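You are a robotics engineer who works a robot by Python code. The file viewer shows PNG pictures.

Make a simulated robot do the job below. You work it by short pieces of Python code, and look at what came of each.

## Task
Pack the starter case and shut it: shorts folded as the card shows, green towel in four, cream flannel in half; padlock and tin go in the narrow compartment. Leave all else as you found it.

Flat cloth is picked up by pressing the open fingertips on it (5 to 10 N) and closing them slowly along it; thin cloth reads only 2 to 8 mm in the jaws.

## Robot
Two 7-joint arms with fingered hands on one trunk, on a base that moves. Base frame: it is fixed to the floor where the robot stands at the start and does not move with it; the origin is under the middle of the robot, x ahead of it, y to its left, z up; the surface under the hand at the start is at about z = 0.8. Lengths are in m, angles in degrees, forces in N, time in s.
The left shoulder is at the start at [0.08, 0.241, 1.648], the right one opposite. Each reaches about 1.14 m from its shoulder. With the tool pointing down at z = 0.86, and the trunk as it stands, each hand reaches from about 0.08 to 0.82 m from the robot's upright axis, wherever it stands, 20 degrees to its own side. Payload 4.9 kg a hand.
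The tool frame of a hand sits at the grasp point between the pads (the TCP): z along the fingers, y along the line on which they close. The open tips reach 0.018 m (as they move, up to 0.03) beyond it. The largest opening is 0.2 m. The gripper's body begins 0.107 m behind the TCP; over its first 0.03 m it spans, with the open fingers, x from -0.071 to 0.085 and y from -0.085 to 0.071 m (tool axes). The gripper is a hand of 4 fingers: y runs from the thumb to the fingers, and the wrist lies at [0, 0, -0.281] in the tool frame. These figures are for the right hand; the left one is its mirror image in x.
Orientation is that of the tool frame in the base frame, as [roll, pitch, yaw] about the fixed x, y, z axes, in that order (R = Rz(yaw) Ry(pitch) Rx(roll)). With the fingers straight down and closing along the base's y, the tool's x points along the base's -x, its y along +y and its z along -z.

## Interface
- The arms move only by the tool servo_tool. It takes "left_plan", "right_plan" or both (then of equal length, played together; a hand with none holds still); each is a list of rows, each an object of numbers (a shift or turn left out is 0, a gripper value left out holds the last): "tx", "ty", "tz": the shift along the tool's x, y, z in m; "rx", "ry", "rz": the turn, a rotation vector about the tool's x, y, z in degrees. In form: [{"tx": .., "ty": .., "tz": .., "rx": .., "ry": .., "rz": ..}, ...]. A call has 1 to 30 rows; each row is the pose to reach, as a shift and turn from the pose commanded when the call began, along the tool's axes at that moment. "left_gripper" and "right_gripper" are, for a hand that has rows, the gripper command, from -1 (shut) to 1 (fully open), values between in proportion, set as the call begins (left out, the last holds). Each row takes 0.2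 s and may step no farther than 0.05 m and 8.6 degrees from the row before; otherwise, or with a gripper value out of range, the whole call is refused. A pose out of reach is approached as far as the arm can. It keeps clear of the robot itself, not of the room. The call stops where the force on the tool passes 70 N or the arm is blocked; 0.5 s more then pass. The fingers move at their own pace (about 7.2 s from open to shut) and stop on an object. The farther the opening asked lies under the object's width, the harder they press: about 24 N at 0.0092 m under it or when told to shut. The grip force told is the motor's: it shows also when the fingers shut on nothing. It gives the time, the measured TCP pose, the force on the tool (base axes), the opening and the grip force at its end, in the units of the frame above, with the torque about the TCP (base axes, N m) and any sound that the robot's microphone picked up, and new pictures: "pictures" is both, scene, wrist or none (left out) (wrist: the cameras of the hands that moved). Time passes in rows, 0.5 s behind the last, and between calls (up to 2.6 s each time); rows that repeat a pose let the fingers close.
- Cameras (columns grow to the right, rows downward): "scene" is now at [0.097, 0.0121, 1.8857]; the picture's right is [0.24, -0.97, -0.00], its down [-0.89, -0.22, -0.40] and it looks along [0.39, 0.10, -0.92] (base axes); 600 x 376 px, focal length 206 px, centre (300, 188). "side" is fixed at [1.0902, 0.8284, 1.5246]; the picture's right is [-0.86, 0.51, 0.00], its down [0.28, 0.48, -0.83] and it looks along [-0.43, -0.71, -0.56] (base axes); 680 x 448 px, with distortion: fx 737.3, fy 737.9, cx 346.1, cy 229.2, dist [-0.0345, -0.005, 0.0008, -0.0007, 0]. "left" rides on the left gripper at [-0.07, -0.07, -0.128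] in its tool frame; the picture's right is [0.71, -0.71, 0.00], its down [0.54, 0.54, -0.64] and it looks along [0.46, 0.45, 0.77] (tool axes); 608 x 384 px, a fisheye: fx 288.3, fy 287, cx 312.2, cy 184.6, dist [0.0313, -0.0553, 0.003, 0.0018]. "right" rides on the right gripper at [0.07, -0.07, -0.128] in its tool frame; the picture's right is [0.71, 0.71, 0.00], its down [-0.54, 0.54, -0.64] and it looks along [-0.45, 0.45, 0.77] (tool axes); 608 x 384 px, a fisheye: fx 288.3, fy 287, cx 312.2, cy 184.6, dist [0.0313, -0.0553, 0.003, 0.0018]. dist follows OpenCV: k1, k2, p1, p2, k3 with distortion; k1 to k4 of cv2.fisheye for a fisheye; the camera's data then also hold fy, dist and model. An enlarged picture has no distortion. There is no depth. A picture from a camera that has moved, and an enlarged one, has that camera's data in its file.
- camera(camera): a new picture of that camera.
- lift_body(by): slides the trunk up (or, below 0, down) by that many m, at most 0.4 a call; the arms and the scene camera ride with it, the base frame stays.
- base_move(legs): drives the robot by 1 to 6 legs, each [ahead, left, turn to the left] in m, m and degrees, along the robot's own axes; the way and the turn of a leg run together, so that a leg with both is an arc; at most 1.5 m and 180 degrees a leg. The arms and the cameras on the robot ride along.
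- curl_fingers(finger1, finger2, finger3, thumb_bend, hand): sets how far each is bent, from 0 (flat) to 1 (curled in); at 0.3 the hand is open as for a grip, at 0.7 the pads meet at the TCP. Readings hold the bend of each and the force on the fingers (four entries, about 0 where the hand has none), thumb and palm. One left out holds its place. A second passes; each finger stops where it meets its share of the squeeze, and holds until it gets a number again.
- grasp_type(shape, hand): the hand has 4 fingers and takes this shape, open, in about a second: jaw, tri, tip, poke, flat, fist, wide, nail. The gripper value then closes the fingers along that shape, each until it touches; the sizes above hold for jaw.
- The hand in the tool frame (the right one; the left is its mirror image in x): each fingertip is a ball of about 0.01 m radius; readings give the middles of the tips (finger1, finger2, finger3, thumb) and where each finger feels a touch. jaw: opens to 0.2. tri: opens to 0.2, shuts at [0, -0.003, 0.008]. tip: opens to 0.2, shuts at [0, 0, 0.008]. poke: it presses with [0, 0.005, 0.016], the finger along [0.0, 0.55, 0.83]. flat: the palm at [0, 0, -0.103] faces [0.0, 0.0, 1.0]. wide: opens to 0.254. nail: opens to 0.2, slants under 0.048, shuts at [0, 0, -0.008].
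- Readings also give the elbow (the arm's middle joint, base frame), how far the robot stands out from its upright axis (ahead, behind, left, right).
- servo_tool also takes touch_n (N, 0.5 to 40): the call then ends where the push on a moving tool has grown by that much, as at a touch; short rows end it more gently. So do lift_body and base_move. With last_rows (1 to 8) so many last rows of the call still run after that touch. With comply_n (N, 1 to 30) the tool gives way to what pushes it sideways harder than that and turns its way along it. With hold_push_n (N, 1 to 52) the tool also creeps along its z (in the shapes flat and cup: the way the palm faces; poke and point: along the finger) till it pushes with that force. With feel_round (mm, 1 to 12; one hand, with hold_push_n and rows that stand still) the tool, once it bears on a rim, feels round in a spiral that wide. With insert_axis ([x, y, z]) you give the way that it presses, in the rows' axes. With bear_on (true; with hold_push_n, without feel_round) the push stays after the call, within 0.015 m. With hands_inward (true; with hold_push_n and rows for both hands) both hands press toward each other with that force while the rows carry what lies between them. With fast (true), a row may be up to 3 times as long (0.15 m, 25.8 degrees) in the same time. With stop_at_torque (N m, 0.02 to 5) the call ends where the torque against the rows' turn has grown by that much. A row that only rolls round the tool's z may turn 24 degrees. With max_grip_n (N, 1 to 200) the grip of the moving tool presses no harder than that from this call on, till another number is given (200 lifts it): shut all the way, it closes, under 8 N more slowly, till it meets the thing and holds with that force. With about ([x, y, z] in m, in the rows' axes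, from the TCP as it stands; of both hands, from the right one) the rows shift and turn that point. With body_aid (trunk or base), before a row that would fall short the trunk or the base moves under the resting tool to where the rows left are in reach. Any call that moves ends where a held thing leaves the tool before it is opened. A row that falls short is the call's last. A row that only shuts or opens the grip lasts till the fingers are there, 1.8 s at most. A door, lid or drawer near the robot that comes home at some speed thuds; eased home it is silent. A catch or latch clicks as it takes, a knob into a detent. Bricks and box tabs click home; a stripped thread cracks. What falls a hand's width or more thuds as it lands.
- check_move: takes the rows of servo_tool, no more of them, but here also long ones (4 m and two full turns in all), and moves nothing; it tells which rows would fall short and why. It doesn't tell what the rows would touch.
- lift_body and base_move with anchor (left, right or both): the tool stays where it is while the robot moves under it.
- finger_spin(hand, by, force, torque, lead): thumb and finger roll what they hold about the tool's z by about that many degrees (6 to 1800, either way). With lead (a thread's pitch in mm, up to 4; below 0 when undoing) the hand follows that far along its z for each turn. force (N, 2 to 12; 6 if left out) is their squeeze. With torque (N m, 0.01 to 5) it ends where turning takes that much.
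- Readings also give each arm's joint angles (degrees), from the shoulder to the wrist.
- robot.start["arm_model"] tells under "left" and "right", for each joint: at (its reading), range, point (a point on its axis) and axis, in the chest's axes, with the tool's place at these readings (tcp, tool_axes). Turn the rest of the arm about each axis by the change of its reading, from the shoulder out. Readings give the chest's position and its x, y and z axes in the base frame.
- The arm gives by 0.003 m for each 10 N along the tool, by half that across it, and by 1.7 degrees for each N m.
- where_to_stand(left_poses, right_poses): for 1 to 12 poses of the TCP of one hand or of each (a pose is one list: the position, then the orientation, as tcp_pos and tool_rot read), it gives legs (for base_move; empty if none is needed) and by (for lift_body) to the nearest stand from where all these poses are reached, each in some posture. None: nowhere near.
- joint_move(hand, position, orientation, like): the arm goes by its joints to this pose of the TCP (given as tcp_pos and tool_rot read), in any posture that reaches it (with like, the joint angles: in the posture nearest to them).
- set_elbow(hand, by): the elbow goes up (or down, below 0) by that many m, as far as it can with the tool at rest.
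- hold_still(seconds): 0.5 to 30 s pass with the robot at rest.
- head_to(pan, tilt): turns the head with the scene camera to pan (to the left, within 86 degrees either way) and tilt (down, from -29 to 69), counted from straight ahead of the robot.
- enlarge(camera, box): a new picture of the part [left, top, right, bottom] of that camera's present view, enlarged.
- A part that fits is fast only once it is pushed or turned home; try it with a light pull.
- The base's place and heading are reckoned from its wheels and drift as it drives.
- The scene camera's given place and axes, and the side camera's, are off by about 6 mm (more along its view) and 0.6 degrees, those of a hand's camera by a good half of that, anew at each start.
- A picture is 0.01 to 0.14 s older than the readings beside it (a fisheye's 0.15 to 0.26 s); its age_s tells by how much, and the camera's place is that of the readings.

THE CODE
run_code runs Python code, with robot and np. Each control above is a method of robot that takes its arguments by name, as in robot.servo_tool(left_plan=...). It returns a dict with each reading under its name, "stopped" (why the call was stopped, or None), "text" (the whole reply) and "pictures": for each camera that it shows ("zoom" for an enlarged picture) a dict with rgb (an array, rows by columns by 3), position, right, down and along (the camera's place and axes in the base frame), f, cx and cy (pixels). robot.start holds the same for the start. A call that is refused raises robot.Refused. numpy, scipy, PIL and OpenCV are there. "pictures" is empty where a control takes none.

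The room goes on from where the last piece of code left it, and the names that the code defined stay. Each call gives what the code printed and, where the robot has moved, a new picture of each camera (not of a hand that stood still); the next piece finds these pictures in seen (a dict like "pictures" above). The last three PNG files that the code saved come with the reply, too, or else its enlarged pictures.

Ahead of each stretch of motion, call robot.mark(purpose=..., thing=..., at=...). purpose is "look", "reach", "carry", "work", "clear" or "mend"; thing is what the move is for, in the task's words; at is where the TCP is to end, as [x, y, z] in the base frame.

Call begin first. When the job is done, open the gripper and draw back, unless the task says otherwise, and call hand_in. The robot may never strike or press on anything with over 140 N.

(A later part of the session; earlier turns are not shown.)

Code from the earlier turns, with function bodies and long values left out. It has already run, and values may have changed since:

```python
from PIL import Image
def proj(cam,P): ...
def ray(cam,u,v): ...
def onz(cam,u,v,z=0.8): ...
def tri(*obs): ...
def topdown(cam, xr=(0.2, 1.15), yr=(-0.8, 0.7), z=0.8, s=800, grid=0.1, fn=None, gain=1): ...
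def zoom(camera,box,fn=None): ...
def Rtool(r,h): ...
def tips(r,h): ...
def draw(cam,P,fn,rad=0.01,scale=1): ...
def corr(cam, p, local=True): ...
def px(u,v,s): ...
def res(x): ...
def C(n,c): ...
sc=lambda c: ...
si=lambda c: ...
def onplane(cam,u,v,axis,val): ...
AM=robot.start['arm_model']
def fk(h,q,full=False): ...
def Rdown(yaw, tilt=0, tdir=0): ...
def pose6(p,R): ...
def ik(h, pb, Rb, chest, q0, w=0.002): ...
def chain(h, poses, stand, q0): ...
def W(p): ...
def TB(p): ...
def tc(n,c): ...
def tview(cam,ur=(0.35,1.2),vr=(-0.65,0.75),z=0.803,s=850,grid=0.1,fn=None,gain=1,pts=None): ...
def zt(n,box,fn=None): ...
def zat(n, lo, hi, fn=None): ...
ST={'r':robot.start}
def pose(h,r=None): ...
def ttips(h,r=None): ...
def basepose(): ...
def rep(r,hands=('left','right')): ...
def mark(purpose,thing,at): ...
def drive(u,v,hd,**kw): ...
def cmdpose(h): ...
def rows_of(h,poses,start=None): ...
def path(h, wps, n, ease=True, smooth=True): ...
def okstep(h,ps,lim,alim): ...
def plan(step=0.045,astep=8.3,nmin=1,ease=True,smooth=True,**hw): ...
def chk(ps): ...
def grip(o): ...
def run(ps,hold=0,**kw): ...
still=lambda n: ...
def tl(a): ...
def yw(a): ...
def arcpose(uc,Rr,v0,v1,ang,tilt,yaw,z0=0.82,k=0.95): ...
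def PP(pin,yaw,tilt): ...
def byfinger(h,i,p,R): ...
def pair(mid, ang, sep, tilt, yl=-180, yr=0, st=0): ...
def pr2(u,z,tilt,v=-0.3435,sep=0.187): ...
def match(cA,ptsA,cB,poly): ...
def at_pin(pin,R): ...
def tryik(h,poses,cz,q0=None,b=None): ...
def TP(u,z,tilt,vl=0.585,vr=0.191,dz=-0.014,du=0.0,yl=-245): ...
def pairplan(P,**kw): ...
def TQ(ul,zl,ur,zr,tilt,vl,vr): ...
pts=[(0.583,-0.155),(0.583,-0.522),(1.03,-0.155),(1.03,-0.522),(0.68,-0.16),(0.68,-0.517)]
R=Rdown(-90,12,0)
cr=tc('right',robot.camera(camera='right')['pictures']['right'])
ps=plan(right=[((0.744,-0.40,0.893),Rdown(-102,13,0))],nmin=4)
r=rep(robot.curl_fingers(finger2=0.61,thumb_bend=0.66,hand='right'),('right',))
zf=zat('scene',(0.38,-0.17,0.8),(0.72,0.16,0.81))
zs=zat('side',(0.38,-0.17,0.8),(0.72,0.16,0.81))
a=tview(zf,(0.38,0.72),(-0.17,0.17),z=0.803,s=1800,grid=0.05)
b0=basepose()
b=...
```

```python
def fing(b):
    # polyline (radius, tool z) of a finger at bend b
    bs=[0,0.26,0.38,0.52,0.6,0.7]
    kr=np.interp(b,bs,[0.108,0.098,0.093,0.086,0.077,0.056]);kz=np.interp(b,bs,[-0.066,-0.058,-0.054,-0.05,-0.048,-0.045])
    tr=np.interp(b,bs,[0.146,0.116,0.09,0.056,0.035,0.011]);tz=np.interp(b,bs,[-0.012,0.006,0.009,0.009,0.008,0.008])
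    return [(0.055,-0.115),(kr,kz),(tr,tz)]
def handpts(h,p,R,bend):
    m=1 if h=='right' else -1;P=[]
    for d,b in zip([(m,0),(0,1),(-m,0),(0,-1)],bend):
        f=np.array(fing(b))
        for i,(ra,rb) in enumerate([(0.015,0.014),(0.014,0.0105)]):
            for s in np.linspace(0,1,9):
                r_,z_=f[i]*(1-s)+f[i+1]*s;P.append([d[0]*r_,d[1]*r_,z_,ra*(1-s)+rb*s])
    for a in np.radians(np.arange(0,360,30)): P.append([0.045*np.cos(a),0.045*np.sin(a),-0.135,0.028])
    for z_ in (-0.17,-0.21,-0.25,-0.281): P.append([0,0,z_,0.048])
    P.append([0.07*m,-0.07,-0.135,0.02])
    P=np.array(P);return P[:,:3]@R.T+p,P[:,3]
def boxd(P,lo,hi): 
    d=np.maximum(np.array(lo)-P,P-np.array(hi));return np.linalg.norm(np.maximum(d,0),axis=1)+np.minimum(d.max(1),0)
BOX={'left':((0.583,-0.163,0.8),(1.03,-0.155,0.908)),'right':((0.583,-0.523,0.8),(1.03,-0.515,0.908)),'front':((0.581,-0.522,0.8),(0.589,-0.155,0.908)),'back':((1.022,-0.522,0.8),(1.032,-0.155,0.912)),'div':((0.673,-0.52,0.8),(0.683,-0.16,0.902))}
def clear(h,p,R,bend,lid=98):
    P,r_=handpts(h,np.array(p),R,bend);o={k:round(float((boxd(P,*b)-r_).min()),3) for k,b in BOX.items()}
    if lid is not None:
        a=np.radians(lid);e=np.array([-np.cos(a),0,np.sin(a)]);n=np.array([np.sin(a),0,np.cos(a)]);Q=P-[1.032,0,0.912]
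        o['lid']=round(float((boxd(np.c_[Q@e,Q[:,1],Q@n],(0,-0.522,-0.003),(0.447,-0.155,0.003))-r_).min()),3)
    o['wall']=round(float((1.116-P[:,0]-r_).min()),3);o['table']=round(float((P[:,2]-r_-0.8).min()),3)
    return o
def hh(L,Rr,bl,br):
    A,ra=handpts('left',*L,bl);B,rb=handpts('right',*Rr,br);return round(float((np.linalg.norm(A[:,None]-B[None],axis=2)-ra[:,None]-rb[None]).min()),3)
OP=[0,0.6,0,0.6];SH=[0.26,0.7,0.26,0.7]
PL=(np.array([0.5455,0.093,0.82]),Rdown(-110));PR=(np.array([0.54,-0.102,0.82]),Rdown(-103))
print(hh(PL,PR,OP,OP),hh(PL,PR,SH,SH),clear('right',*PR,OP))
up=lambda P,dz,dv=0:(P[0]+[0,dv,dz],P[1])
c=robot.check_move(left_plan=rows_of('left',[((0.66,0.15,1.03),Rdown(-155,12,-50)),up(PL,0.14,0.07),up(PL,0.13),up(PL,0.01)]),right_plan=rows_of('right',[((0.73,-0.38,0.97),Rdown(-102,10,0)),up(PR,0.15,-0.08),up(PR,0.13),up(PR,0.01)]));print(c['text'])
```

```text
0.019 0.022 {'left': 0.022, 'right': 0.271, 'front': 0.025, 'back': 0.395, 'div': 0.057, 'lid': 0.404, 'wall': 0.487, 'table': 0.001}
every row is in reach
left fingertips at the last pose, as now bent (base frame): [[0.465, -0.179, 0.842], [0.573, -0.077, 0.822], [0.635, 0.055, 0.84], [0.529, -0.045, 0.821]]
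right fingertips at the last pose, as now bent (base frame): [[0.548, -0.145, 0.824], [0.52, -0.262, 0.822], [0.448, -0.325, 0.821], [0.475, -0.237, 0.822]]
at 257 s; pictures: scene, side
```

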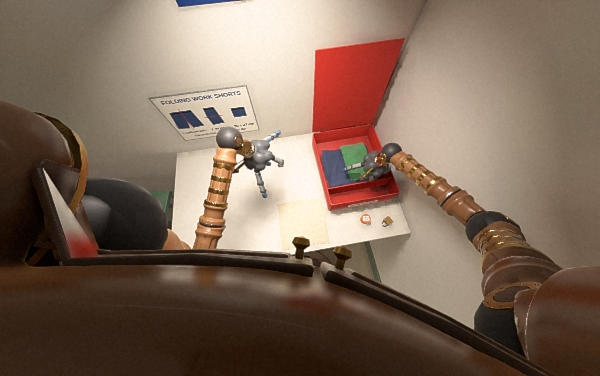

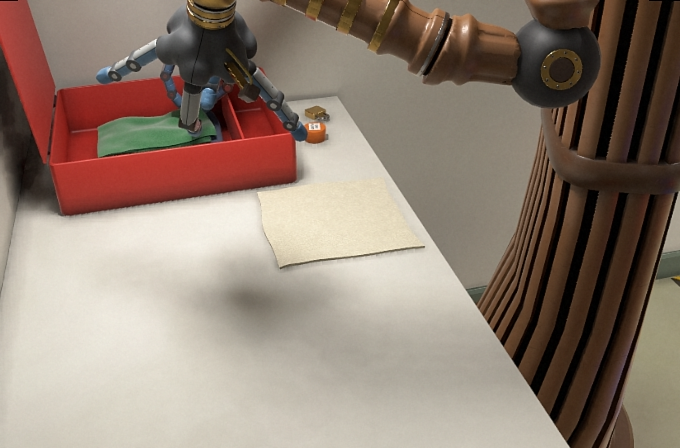

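```python
cd=tc('side',robot.camera(camera='side')['pictures']['side'])
b=basepose()
def axdist(cam,px,py,b):
    d=ray(cam,px,py);o=cam['position'];t=-((o[:2]-b[:2])@d[:2])/(d[:2]@d[:2]);P=o+t*d;return (P-np.r_[b[:2],0]).round(3)
for px in [(479,311),(500,260),(520,200),(540,150),(545,115),(668,205),(640,350),(625,440)]: print(px,axdist(cd,*px,b))
zt('side',[440,60,680,448],'a.png')
def pairY(mid,ang,tilt=0,sep=0.195):
    d=np.array([np.cos(np.radians(ang)),np.sin(np.radians(ang)),0]);mid=np.array(mid,float)
    return (mid-d*sep/2,Rdown(ang-18.4,tilt,ang+90)),(mid+d*sep/2,Rdown(ang-11.4,tilt,ang+90))
b=np.array([0.205,0.0,-45.])
P=[pairY((0.5425,-0.004,0.82),-91.6),pairY((0.5425,-0.004,1.05),-91.6)]
for h,i in (('left',0),('right',1)): tryik(h,[p[i] for p in P],1.65,q0=None if i else [-41,-15,46,124,31,-96,30])
P=[pairY((0.494,-0.196,1.05),-112.7),pairY((0.66,-0.2,1.055),-146),pairY((0.82,-0.2,1.04),-180,-6),pairY((0.82,-0.195,0.95),-180,-8),pairY((0.82,-0.285,0.88),-180,-10)]
tryik('left',[p[0] for p in P],1.65,b=b,q0=[-60,-25,40,135,25,-105,45]);tryik('right',[p[1] for p in P],1.65,b=b,q0=[45,60,-125,125,45,-100,50])
for p in P[2:]: print(clear('left',*p[0],[0.55,.7,.26,.7]),clear('left',*p[0],[0.26,.7,.55,.7]),'\n   ',clear('right',*p[1],[.26,.7,.42,.7]))
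```

```text
(479, 311) [ 0.058 -0.031  0.563]
(500, 260) [ 0.033 -0.019  0.693]
(520, 200) [ 0.015 -0.009  0.831]
(540, 150) [-0.004  0.002  0.935]
(545, 115) [-0.004  0.002  1.001]
(668, 205) [-0.169  0.153  0.885]
(640, 350) [-0.18   0.17   0.574]
(625, 440) [-0.192  0.187  0.34 ]
1.65 left [0.55 0.09 0.82] [-53. -27.  16. 103.   8. -77.  40.] 0.0 0.0 [0.34 0.43 1.23]
1.65 left [0.55 0.09 1.05] [ -52.  -29.   20.  136.   10. -108.   41.] 0.0 0.0 [0.34 0.45 1.24]
1.65 right [ 0.54 -0.1   0.82] [  51.   31. -126.   91.   26.  -73.   61.] 0.0 0.0 [ 0.26 -0.37  1.26]
1.65 right [ 0.54 -0.1   1.05] [  52.   39. -117.  122.   35. -100.   67.] 0.0 0.0 [ 0.27 -0.42  1.29]
1.65 left [ 0.53 -0.11  1.05] [ -66.  -32.   28.  136.   15. -107.   49.] 0.0 0.0 [0.52 0.31 1.25]
1.65 left [ 0.74 -0.15  1.06] [-95. -40.  69. 119.  38. -99.  10.] 0.0 0.0 [0.67 0.27 1.3 ]
1.65 left [ 0.92 -0.2   1.04] [-105.  -37.   90.  100.   34.  -95.  -43.] 0.045 8.1 [0.68 0.22 1.29]
1.65 left [ 0.92 -0.2   0.95] [-105.  -30.   90.   91.   26.  -89.  -48.] 0.048 8.4 [0.64 0.19 1.26]
1.65 left [ 0.92 -0.28  0.88] [-105.  -21.   90.   86.   15.  -79.  -50.] 0.098 16.8 [0.59 0.16 1.23]
1.65 right [ 0.46 -0.29  1.05] [  48.   44. -118.  122.   38.  -97.   73.] 0.0 0.0 [ 0.11 -0.52  1.32]
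1.65 right [ 0.58 -0.25  1.06] [  25.   37.  -94.  107.   37. -101.  101.] 0.0 0.0 [ 0.22 -0.46  1.29]
1.65 right [ 0.72 -0.2   1.04] [ -3.  42. -73.  80.  45. -90. 130.] 0.0 0.0 [ 0.34 -0.4   1.33]
1.65 right [ 0.72 -0.2   0.95] [ -6.  39. -74.  68.  45. -80. 125.] 0.0 0.0 [ 0.34 -0.38  1.31]
1.65 right [ 0.72 -0.28  0.88] [ -5.  39. -71.  52.  50. -70. 110.] 0.0 0.0 [ 0.34 -0.38  1.31]
{'left': 0.116, 'right': 0.294, 'front': 0.296, 'back': 0.108, 'div': 0.219, 'lid': 0.007, 'wall': 0.078, 'table': 0.22} {'left': 0.117, 'right': 0.295, 'front': 0.244, 'back': 0.121, 'div': 0.174, 'lid': 0.043, 'wall': 0.106, 'table': 0.219} 
    {'left': 0.116, 'right': 0.294, 'front': 0.126, 'back': 0.21, 'div': 0.123, 'lid': 0.197, 'wall': 0.269, 'table': 0.22}
{'left': 0.028, 'right': 0.259, 'front': 0.253, 'back': 0.016, 'div': 0.172, 'lid': -0.005, 'wall': 0.078, 'table': 0.128} {'left': 0.031, 'right': 0.259, 'front': 0.212, 'back': 0.054, 'div': 0.123, 'lid': 0.03, 'wall': 0.106, 'table': 0.129} 
    {'left': 0.028, 'right': 0.257, 'front': 0.055, 'back': 0.178, 'div': 0.04, 'lid': 0.184, 'wall': 0.269, 'table': 0.13}
{'left': 0.068, 'right': 0.155, 'front': 0.237, 'back': -0.015, 'div': 0.145, 'lid': 0.0, 'wall': 0.078, 'table': 0.057} {'left': 0.068, 'right': 0.155, 'front': 0.208, 'back': 0.015, 'div': 0.114, 'lid': 0.02, 'wall': 0.106, 'table': 0.058} 
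    {'left': 0.066, 'right': 0.153, 'front': 0.035, 'back': 0.175, 'div': 0.017, 'lid': 0.187, 'wall': 0.269, 'table': 0.06}
at 257 s; pictures: a.png
```

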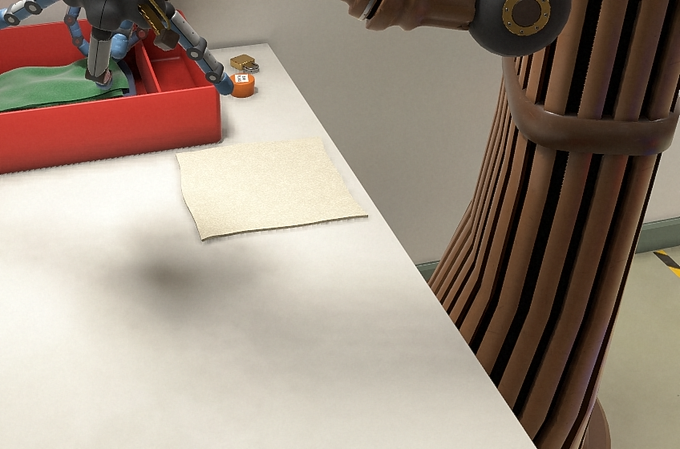

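```python
mark('clear','green towel',(0.62,-0.24,0.975))
ps=plan(left=[((0.67,0.14,1.03),Rdown(-160,12,-50),0.5),((0.555,0.15,0.96),Rdown(-110),1.0)],
        right=[((0.735,-0.395,0.94),Rdown(-102,11,0),0.25),((0.69,-0.33,0.98),Rdown(-102,5,0),0.55),((0.575,-0.19,0.965),Rdown(-103),1.0)],nmin=14)
print(min(hh(a,b,OP,[0.26,.61,.38,.66]) for a,b in zip(ps['left'],ps['right'])),[min(clear('right',*p,[0.26,.61,.38,.66]).values()) for p in ps['right']])
r=run(ps,left_gripper=grip(0.048))
z2=zat('scene',(0.66,-0.55,0.8),(1.04,-0.14,0.91),'b.png');z1=zat('side',(0.68,-0.53,0.8),(1.04,-0.16,0.92),'a.png')
tview(z2,(0.65,1.05),(-0.55,-0.15),z=0.838,s=1800,grid=0.05,gain=1.5,fn='c.png');
```

```text
0.111 [0.005, 0.012, 0.018, 0.023, 0.031, 0.039, 0.047, 0.055, 0.057, 0.061, 0.056, 0.055, 0.048, 0.044, 0.043, 0.042]
t 259.6 stopped stopped in row 11 (right hand): the arm was blocked; the commanded pose is now the measured one base [  0.202   0.075 -23.9  ] chest z 1.6522
  left [0.6562 0.1429 1.0214] z [ 0.13 -0.14 -0.98] y [ 0.44 -0.88  0.18] F [0.8 0.1 0. ] open 0.0463 grip 0.0 ff [0.0, 0.0, 0.0, 0.0, 0.1, 0.0] q [-29, -28, 23, 130, 13, -93, -28] elb [0.28 0.41 1.24]
  right [ 0.6869 -0.3249  0.9799] z [ 0.09 -0.   -1.  ] y [ 0.97 -0.21  0.09] F [ 0.2 -1.1 -1. ] open 0.1025 grip 0.0 ff [0.0, 0.1, 0.0, 0.1, 0.1, 0.1] q [52, 50, -107, 96, 45, -76, 42] elb [ 0.29 -0.49  1.35]
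  > left joints allow a turn about the tool's z of: [200.0, -150.0]
  > right joints allow a turn about the tool's z of: [160.0, -240.0]
  > the right forearm leant on something, up to 48 N
  > hardest press of base, trunk or arm so far: 45 N
  > stops so far: 1
  > stopped in row 11 (right hand): the arm was blocked; the commanded pose is now the measured one
at 260 s; hardest press of base, trunk or arm so far: 45 N; pictures: scene, right, left, side, b.png, a.png, c.png
```

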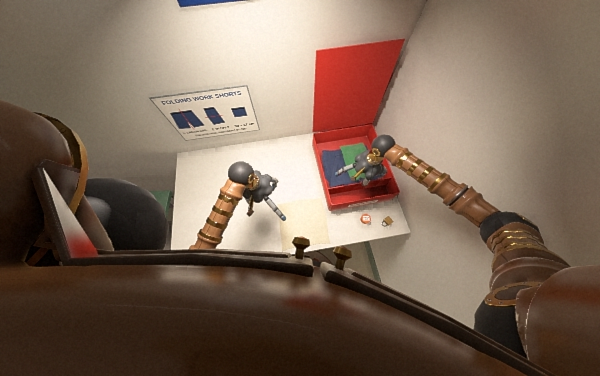

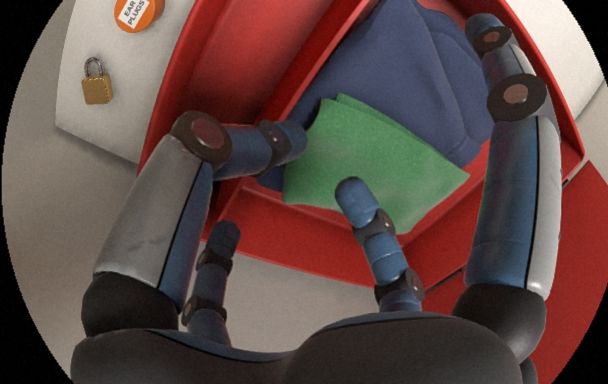

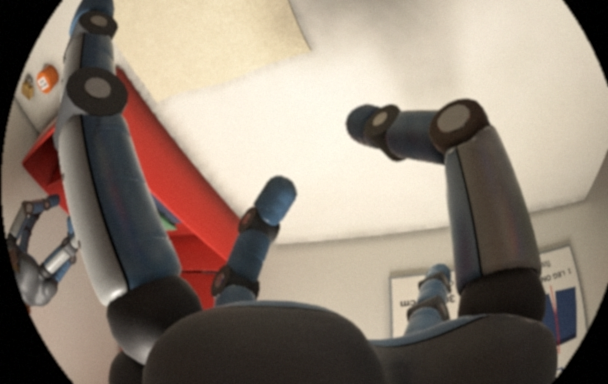

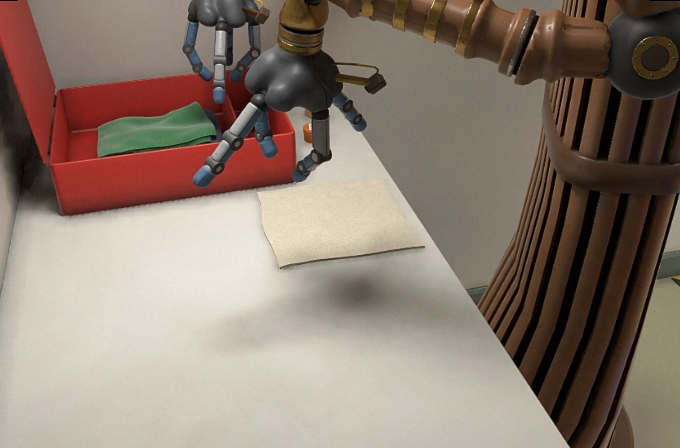

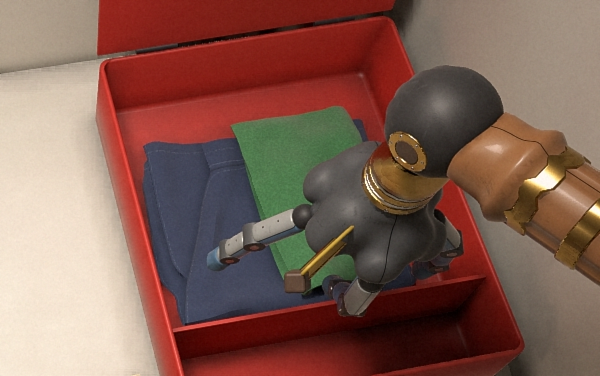

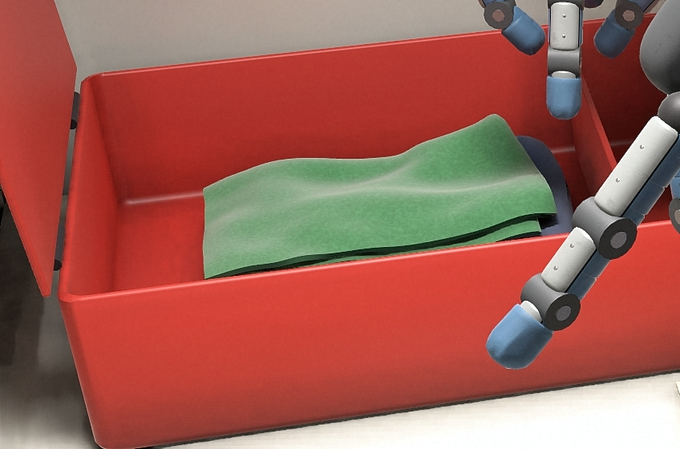

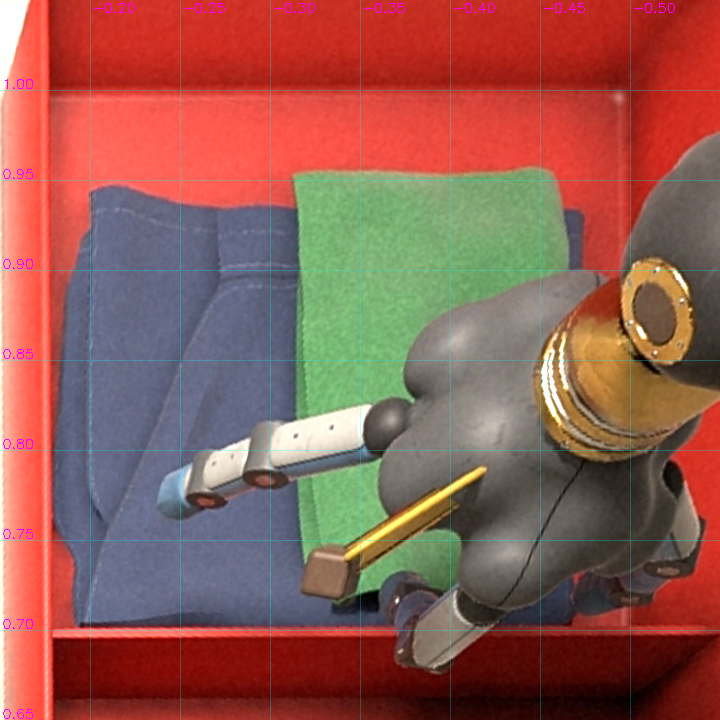

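```python
mark('mend','right elbow at the side wall',pose('right')[0])
r=rep(robot.set_elbow(hand='right',by=-0.14),('right',))
print(r['stands out'])
```

```text
t 262.2 stopped None base [  0.202   0.075 -23.9  ] chest z 1.6518
  right [ 0.6872 -0.3256  0.9795] z [ 0.09 -0.   -1.  ] y [ 0.97 -0.21  0.09] F [-0.  -1.   0.2] open 0.1025 grip 0.1 ff [0.0, 0.0, 0.0, 0.1, 0.0, 0.0] q [43, 12, -59, 96, 11, -96, 5] elb [ 0.25 -0.27  1.22]
  > the right forearm leant on something, up to 13 N
  > hardest press of base, trunk or arm so far: 45 N
  > stops so far: 1
[0.69, 0.3, 0.41, 0.36]
at 262 s; hardest press of base, trunk or arm so far: 45 N; pictures: scene, side
```

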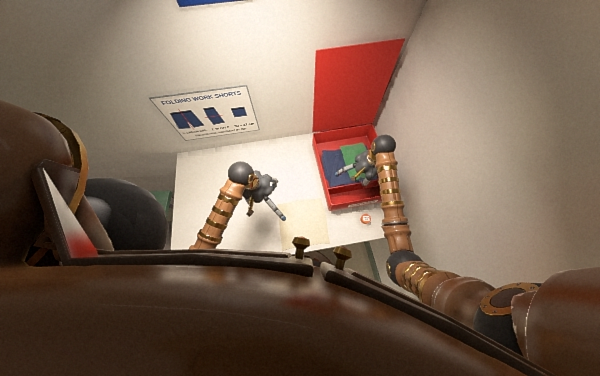

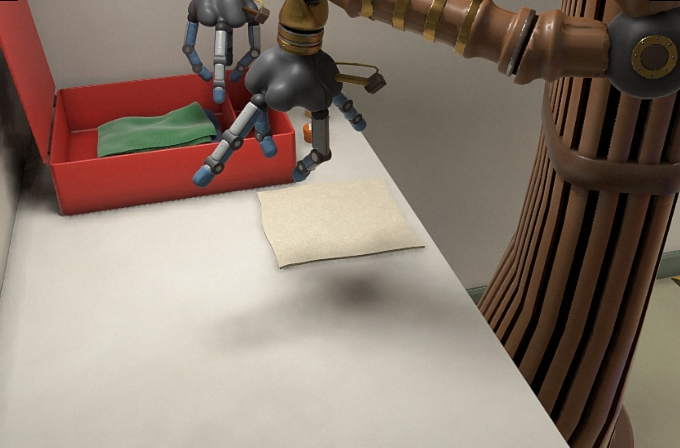

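```python
mark('reach','cream flannel',(0.543,-0.005,0.829))
ps=plan(left=[((0.565,0.135,0.965),Rdown(-114),0.42),((0.547,0.097,0.925),Rdown(-110),0.66),((0.5455,0.093,0.832),Rdown(-110),1.0)],
        right=[((0.575,-0.175,0.97),Rdown(-103),0.42),((0.541,-0.104,0.93),Rdown(-103),0.66),((0.54,-0.102,0.832),Rdown(-103),1.0)],nmin=20)
print([hh(a,b,OP,OP) for a,b in zip(ps['left'],ps['right'])],[min(clear('right',*p,OP).values()) for p in ps['right']])
tryik('right',ps['right'][3::4],1.652)
c=chk(ps)
```

```text
[0.243, 0.228, 0.213, 0.196, 0.179, 0.161, 0.132, 0.105, 0.081, 0.06, 0.04, 0.026, 0.022, 0.022, 0.021, 0.02, 0.019, 0.019, 0.019, 0.019] [0.063, 0.063, 0.056, 0.051, 0.049, 0.048, 0.05, 0.052, 0.044, 0.035, 0.032, 0.035, 0.034, 0.031, 0.029, 0.026, 0.023, 0.022, 0.022, 0.013]
1.652 right [ 0.64 -0.27  0.98] [  45.   -0.  -57.  103.    0. -100.    1.] 0.0 0.0 [ 0.21 -0.18  1.21]
1.652 right [ 0.58 -0.19  0.97] [  40.  -12.  -53.  109.  -10. -101.   -1.] 0.0 0.0 [ 0.17 -0.1   1.21]
1.652 right [ 0.54 -0.11  0.94] [ 35. -22. -51. 108. -17. -94.   2.] 0.0 0.0 [ 0.13 -0.04  1.23]
1.652 right [ 0.54 -0.1   0.88] [ 35. -21. -50. 101. -16. -87.   3.] 0.0 0.0 [ 0.13 -0.04  1.23]
1.652 right [ 0.54 -0.1   0.83] [ 36. -20. -50.  93. -15. -80.   4.] 0.0 0.0 [ 0.14 -0.05  1.22]
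20 rows: every row is in reach
left fingertips at the last pose, as now bent (base frame): [[0.465, -0.179, 0.844], [0.578, -0.081, 0.822], [0.635, 0.055, 0.842], [0.524, -0.041, 0.823]]
right fingertips at the last pose, as now bent (base frame): [[0.547, -0.146, 0.825], [0.519, -0.263, 0.823], [0.448, -0.326, 0.822], [0.475, -0.238, 0.823]]
at 262 s; hardest press of base, trunk or arm so far: 45 N; pictures: scene, side
```

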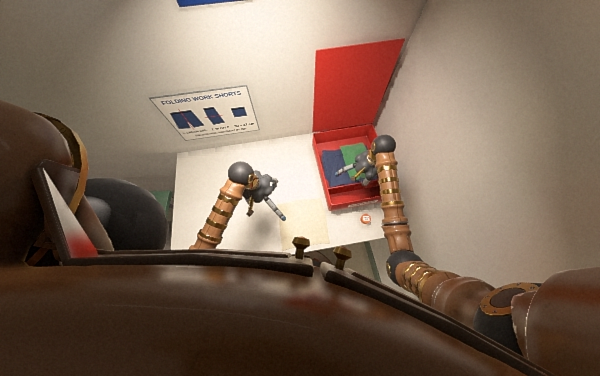

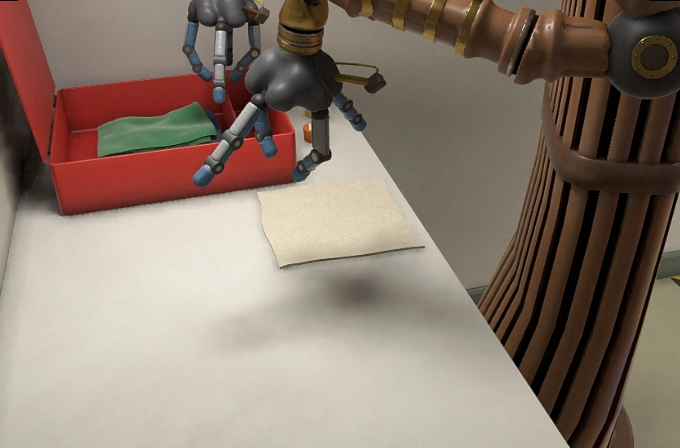

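```python
r=run(ps,right_gripper=grip(0.048))
print(ttips('left').round(3),ttips('right').round(3))
z1=zat('side',(0.40,-0.25,0.8),(0.72,0.2,0.95),'a.png')
```

```text
t 267.4 stopped None base [  0.202   0.075 -23.9  ] chest z 1.6519
  left [0.5454 0.0934 0.8315] z [ 0.  0. -1.] y [ 0.94 -0.34  0.  ] F [ 0.2 -0.8  0.4] open 0.0463 grip 0.1 ff [0.0, 0.0, 0.0, 0.1, 0.0, 0.0] q [-17, -26, -2, 105, -1, -79, 23] elb [0.25 0.36 1.23]
  right [ 0.5408 -0.1029  0.8317] z [ 0.  0. -1.] y [ 0.97 -0.23  0.  ] F [ 0.7 -1.1  0.2] open 0.0485 grip 0.1 ff [0.1, 0.0, 0.1, 0.0, 0.0, 0.0] q [15, -13, -39, 93, -8, -82, 14] elb [ 0.14 -0.11  1.21]
  > left joints allow a turn about the tool's z of: [250.0, -80.0]
  > right joints allow a turn about the tool's z of: [40.0, -190.0]
  > hardest press of base, trunk or arm so far: 45 N
  > stops so far: 1
[[ 0.495 -0.044  0.844]
 [ 0.577  0.082  0.823]
 [ 0.595  0.228  0.844]
 [ 0.514  0.105  0.823]] [[ 0.574  0.039  0.845]
 [ 0.574 -0.111  0.824]
 [ 0.508 -0.245  0.844]
 [ 0.508 -0.095  0.824]]
at 267 s; hardest press of base, trunk or arm so far: 45 N; pictures: scene, right, left, side, a.png
```

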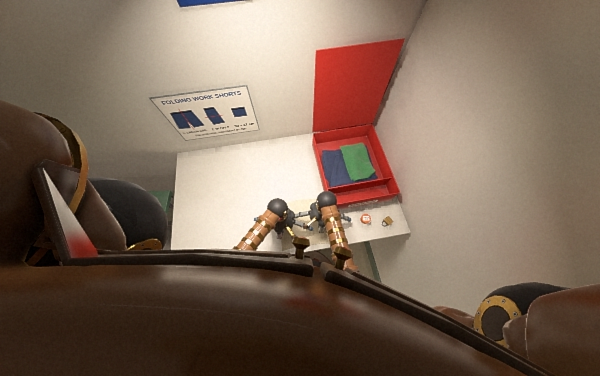

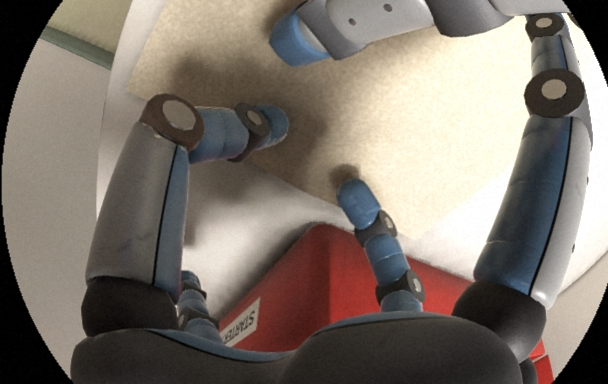

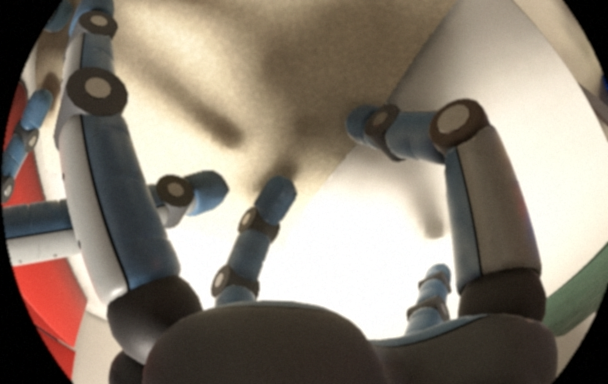

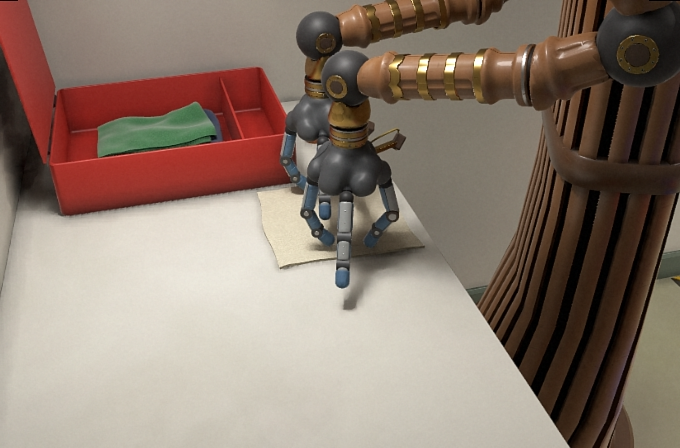

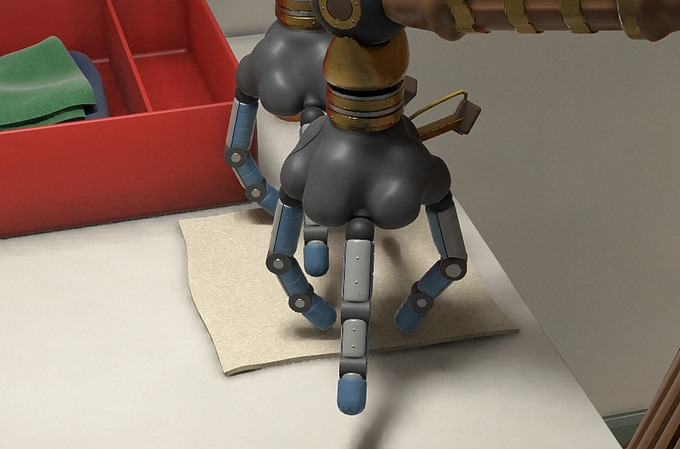

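```python
mark('work','cream flannel',(0.543,-0.005,0.82))
r=rep(robot.servo_tool(left_plan=still(7),right_plan=still(7),hold_push_n=8))
r=rep(robot.servo_tool(left_plan=still(9),right_plan=still(9),left_gripper=-1,right_gripper=-1,hold_push_n=8))
for h in ('left','right'):
    t=ttips(h);print(t.round(3),np.linalg.norm(t[1]-t[3]))
z1=zat('side',(0.40,-0.25,0.8),(0.72,0.2,0.95),'a.png')
z2=zat('scene',(0.66,-0.55,0.8),(1.04,-0.14,0.91),'b.png')
tview(z2,(0.65,1.05),(-0.55,-0.15),z=0.838,s=1800,grid=0.05,gain=1.5,fn='c.png');
```

```text
t 269.3 stopped None base [  0.202   0.075 -23.9  ] chest z 1.652
  left [0.546  0.0932 0.822 ] z [ 0.  0. -1.] y [ 0.94 -0.34  0.  ] F [ 1.5 -0.9  5.2] open 0.0482 grip 0.1 ff [0.0, 0.1, 0.1, 0.1, 0.0, 0.0] q [-17, -25, -2, 103, -1, -78, 23] elb [0.25 0.36 1.23]
  right [ 0.5413 -0.1029  0.8215] z [ 0. -0. -1.] y [ 0.97 -0.23  0.  ] F [ 0.1 -2.2  8.4] open 0.047 grip 0.0 ff [0.0, 0.0, 0.1, 0.0, 0.0, 0.0] q [15, -13, -39, 91, -8, -81, 14] elb [ 0.14 -0.12  1.21]
  > left joints allow a turn about the tool's z of: [250.0, -80.0]
  > right joints allow a turn about the tool's z of: [50.0, -190.0]
  > hardest press of base, trunk or arm so far: 45 N
  > stops so far: 1
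t 273.4 stopped None base [  0.202   0.075 -23.9  ] chest z 1.6519
  left [0.5457 0.0926 0.8211] z [ 0.  0. -1.] y [ 0.94 -0.34  0.  ] F [ 0.1 -0.4 10.8] open 0.0029 grip 24.5 ff [0.0, 0.0, 0.1, 0.1, 0.0, 0.0] q [-17, -25, -2, 103, -1, -78, 23] elb [0.25 0.36 1.23]
  right [ 0.5403 -0.1023  0.8215] z [ 0.  0. -1.] y [ 0.97 -0.23  0.  ] F [-0.1 -0.   7.5] open 0.0043 grip 24.4 ff [0.1, 0.0, 0.1, 0.1, 0.1, 0.0] q [15, -13, -39, 91, -8, -81, 14] elb [ 0.14 -0.12  1.21]
  > left joints allow a turn about the tool's z of: [240.0, -80.0]
  > right joints allow a turn about the tool's z of: [50.0, -190.0]
  > hardest press of base, trunk or arm so far: 45 N
  > stops so far: 1
[[ 0.507 -0.016  0.815]
 [ 0.556  0.089  0.815]
 [ 0.59   0.213  0.821]
 [ 0.537  0.096  0.814]] 0.020415925156602663
[[ 0.566  0.011  0.816]
 [ 0.552 -0.103  0.814]
 [ 0.513 -0.214  0.815]
 [ 0.531 -0.1    0.814]] 0.0206470336852537
at 273 s; hardest press of base, trunk or arm so far: 45 N; pictures: scene, right, left, side, a.png, b.png, c.png
```

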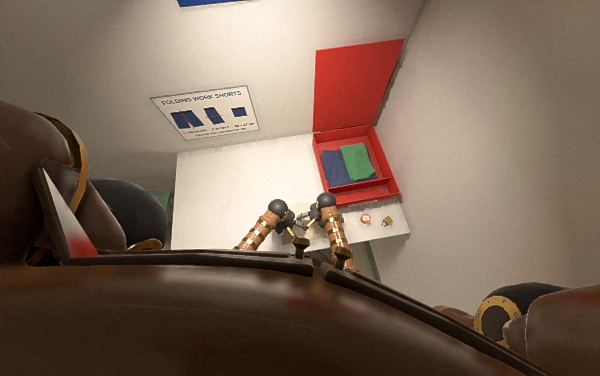

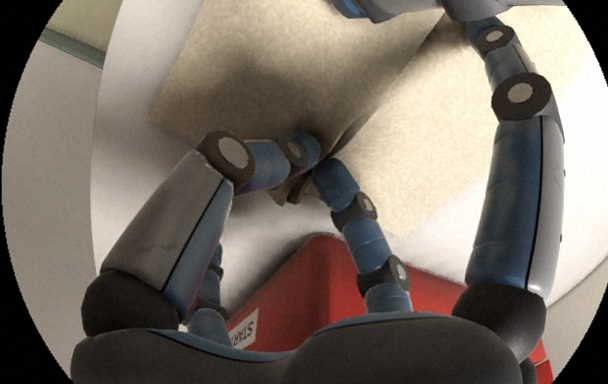

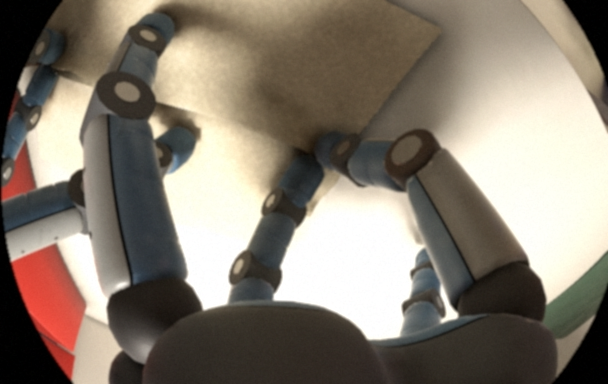

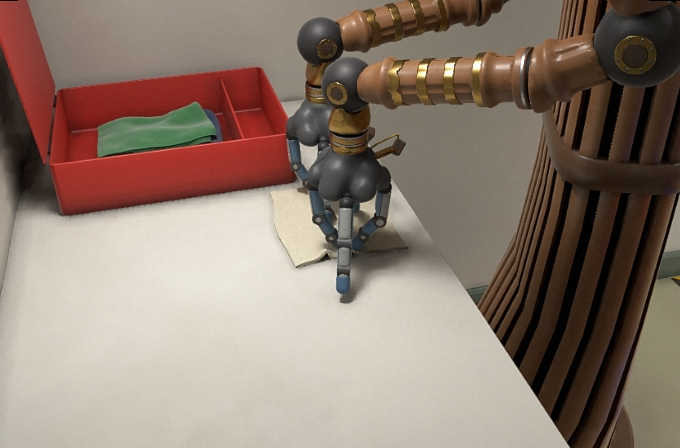

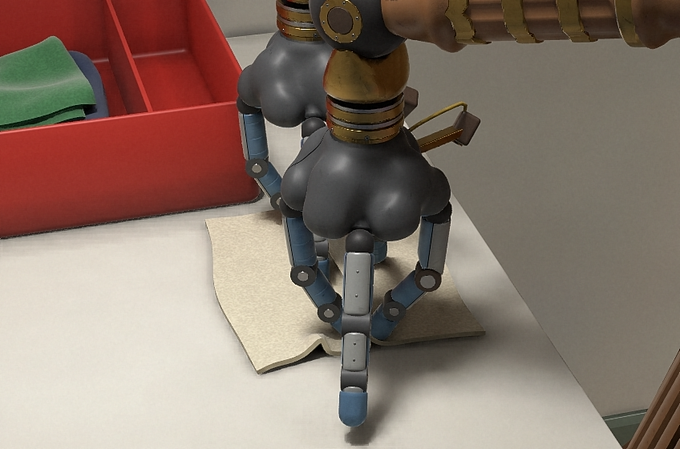

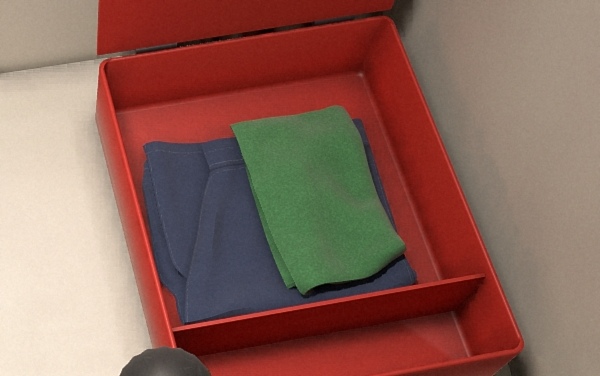

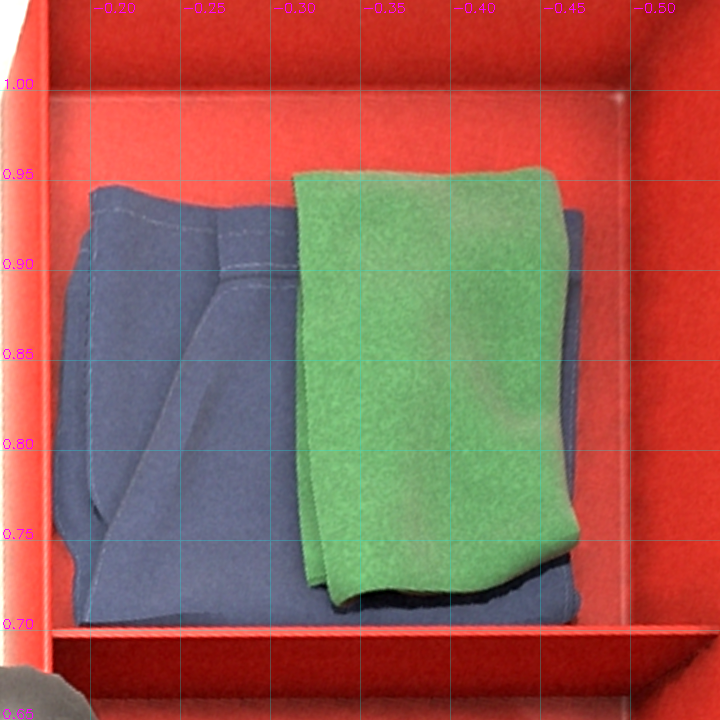

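```python
mark('work','cream flannel',(0.55,-0.005,1.05))
L=(np.array([0.556,0.0926,1.052]),Rdown(-110));Rr=(np.array([0.5505,-0.1023,1.052]),Rdown(-103))
ps=plan(left=[(L[0]-[0.01,0,0.11],L[1],0.55),L+(1.0,)],right=[(Rr[0]-[0.01,0,0.11],Rr[1],0.55),Rr+(1.0,)],nmin=13)
c=robot.check_move(**{h+'_plan':rows_of(h,p) for h,p in ps.items()});print(c['text'].split('\n')[0])
if 'every row is in reach' in c['text']:
    r=run(ps,hold=1)
    for h in ('left','right'):
        t=ttips(h);print(np.linalg.norm(t[1]-t[3]))
    z1=zat('side',(0.45,-0.2,0.88),(0.66,0.16,1.1),'a.png')
```

```text
every row is in reach
t 276.8 stopped None base [  0.202   0.075 -23.9  ] chest z 1.6519
  left [0.5561 0.094  1.0495] z [ 0.  0. -1.] y [ 0.94 -0.34  0.  ] F [ 0.8  0.  -1.5] open 0.0029 grip 23.6 ff [0.0, 0.0, 0.0, 0.0, 0.1, 0.0] q [-16, -26, -2, 135, -1, -110, 21] elb [0.25 0.36 1.23]
  right [ 0.5506 -0.1023  1.0493] z [ 0. -0. -1.] y [ 0.97 -0.23  0.  ] F [ 0.8 -0.9 -1.3] open 0.0043 grip 23.2 ff [0.0, 0.0, 0.0, 0.0, 0.1, 0.1] q [12, -10, -43, 121, -7, -113, 16] elb [ 0.15 -0.13  1.21]
  > left joints allow a turn about the tool's z of: [250.0, -90.0]
  > right joints allow a turn about the tool's z of: [90.0, -190.0]
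  > hardest press of base, trunk or arm so far: 45 N
  > stops so far: 1
0.020415925156602597
0.020647033685253696
at 277 s; hardest press of base, trunk or arm so far: 45 N; pictures: scene, right, left, side, a.png
```

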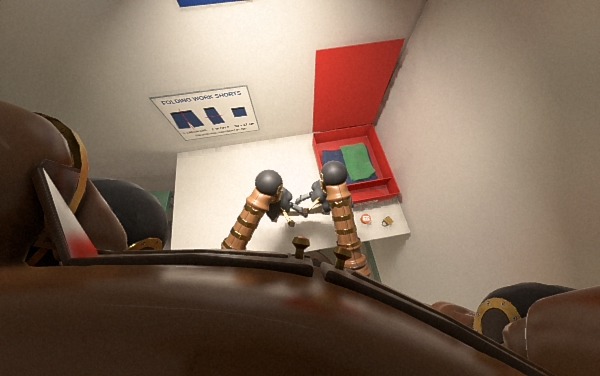

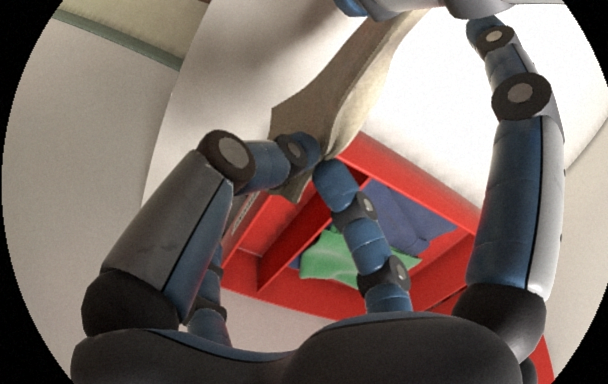

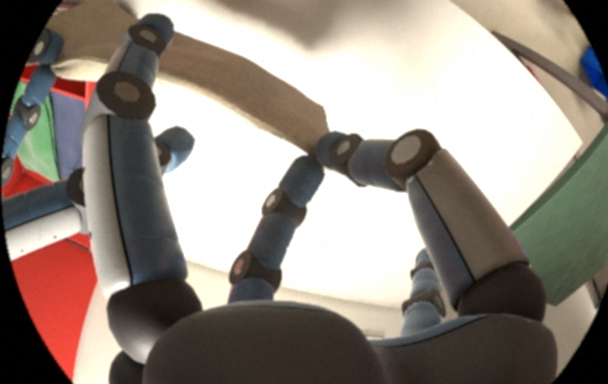

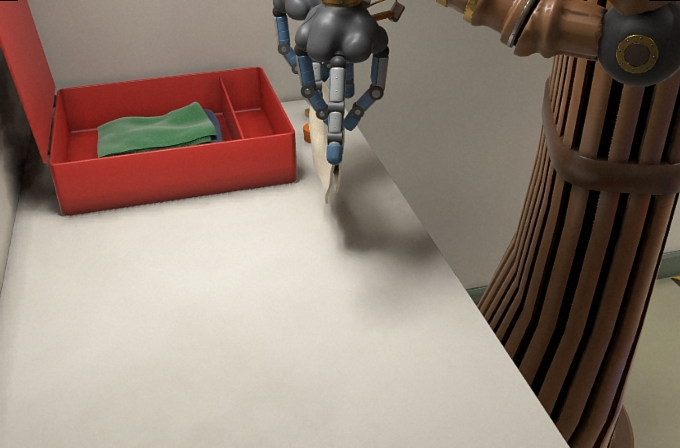

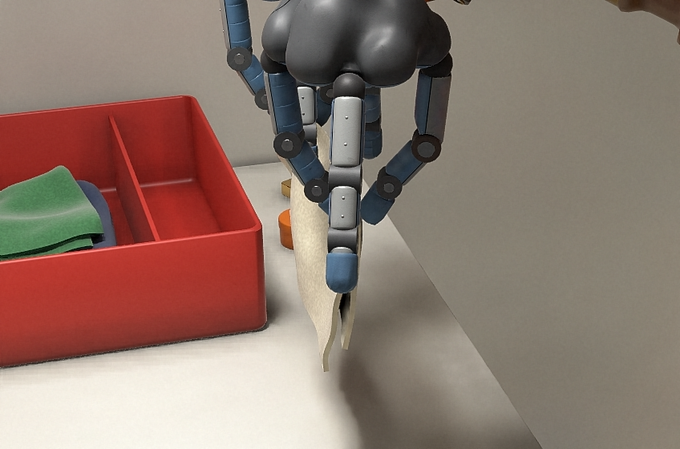

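```python
mark('carry','cream flannel',(0.82,-0.2,0.96))
r=rep(robot.curl_fingers(finger3=0.55,hand='left'),('left',));print(r['left_fingertips'],r['left_bend'])
r=rep(robot.curl_fingers(finger3=0.42,hand='right'),('right',));print(r['right_fingertips'],r['right_bend'])
r=drive(0.205,-0.01,-42)
z2=zat('scene',(0.56,-0.55,0.8),(1.06,-0.14,0.91),'b.png')
a=tview(z2,(0.55,1.08),(-0.6,-0.08),z=0.908,s=1300,grid=0.05,gain=1.4,pts=pts,fn='a.png')
```

```text
t 278.2 stopped None base [  0.202   0.075 -23.9  ] chest z 1.6518
  left [0.5562 0.0939 1.0494] z [ 0.  0. -1.] y [ 0.94 -0.34  0.  ] F [ 0.9 -0.1 -1.6] open 0.1008 grip 0.0 ff [0.0, 0.0, 0.0, 0.1, 0.0, 0.0] q [-16, -26, -2, 135, -1, -110, 21] elb [0.25 0.36 1.23]
  > hardest press of base, trunk or arm so far: 45 N
  > stops so far: 1
[[-0.1151, 0.0005, 0.0057], [0.0, 0.0105, 0.0066], [0.0921, 0.0, 0.015], [0.0004, -0.0099, 0.0073]] [0.26, 0.7, 0.36, 0.69]
t 279.5 stopped None base [  0.202   0.075 -23.9  ] chest z 1.6518
  right [ 0.5507 -0.1024  1.0492] z [ 0. -0. -1.] y [ 0.97 -0.23  0.  ] F [ 0.7 -0.9 -1.3] open 0.1015 grip 0.0 ff [0.0, 0.0, 0.0, 0.0, 0.0, 0.1] q [12, -10, -43, 121, -7, -113, 16] elb [ 0.15 -0.13  1.21]
  > hardest press of base, trunk or arm so far: 45 N
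  > stops so far: 1
[[0.1158, -0.0004, 0.0059], [0.0016, 0.0112, 0.0072], [-0.0947, 0.0002, 0.0102], [0.0003, -0.0094, 0.0077]] [0.26, 0.7, 0.36, 0.7]
t 281.5 stopped None base [ 2.04e-01 -1.50e-02 -4.24e+01] chest z 1.6518
  left [ 0.5468 -0.1069  1.0496] z [-0. -0. -1.] y [ 0.78 -0.62 -0.  ] F [ 2.1 -0.3 -0.5] open 0.1008 grip 0.0 ff [0.0, 0.0, 0.1, 0.0, 0.0, 0.1] q [-16, -26, -2, 135, -1, -110, 21] elb [0.34 0.24 1.23]
  right [ 0.4803 -0.2915  1.0487] z [ 0.  0. -1.] y [ 0.85 -0.52  0.  ] F [ 0.6 -1.1  0.2] open 0.1015 grip 0.0 ff [0.0, 0.0, 0.0, 0.0, 0.0, 0.0] q [12, -10, -43, 121, -7, -113, 16] elb [ 0.09 -0.19  1.21]
  > hardest press of base, trunk or arm so far: 45 N
  > stops so far: 1
at 282 s; hardest press of base, trunk or arm so far: 45 N; pictures: scene, right, left, side, b.png, a.png
```

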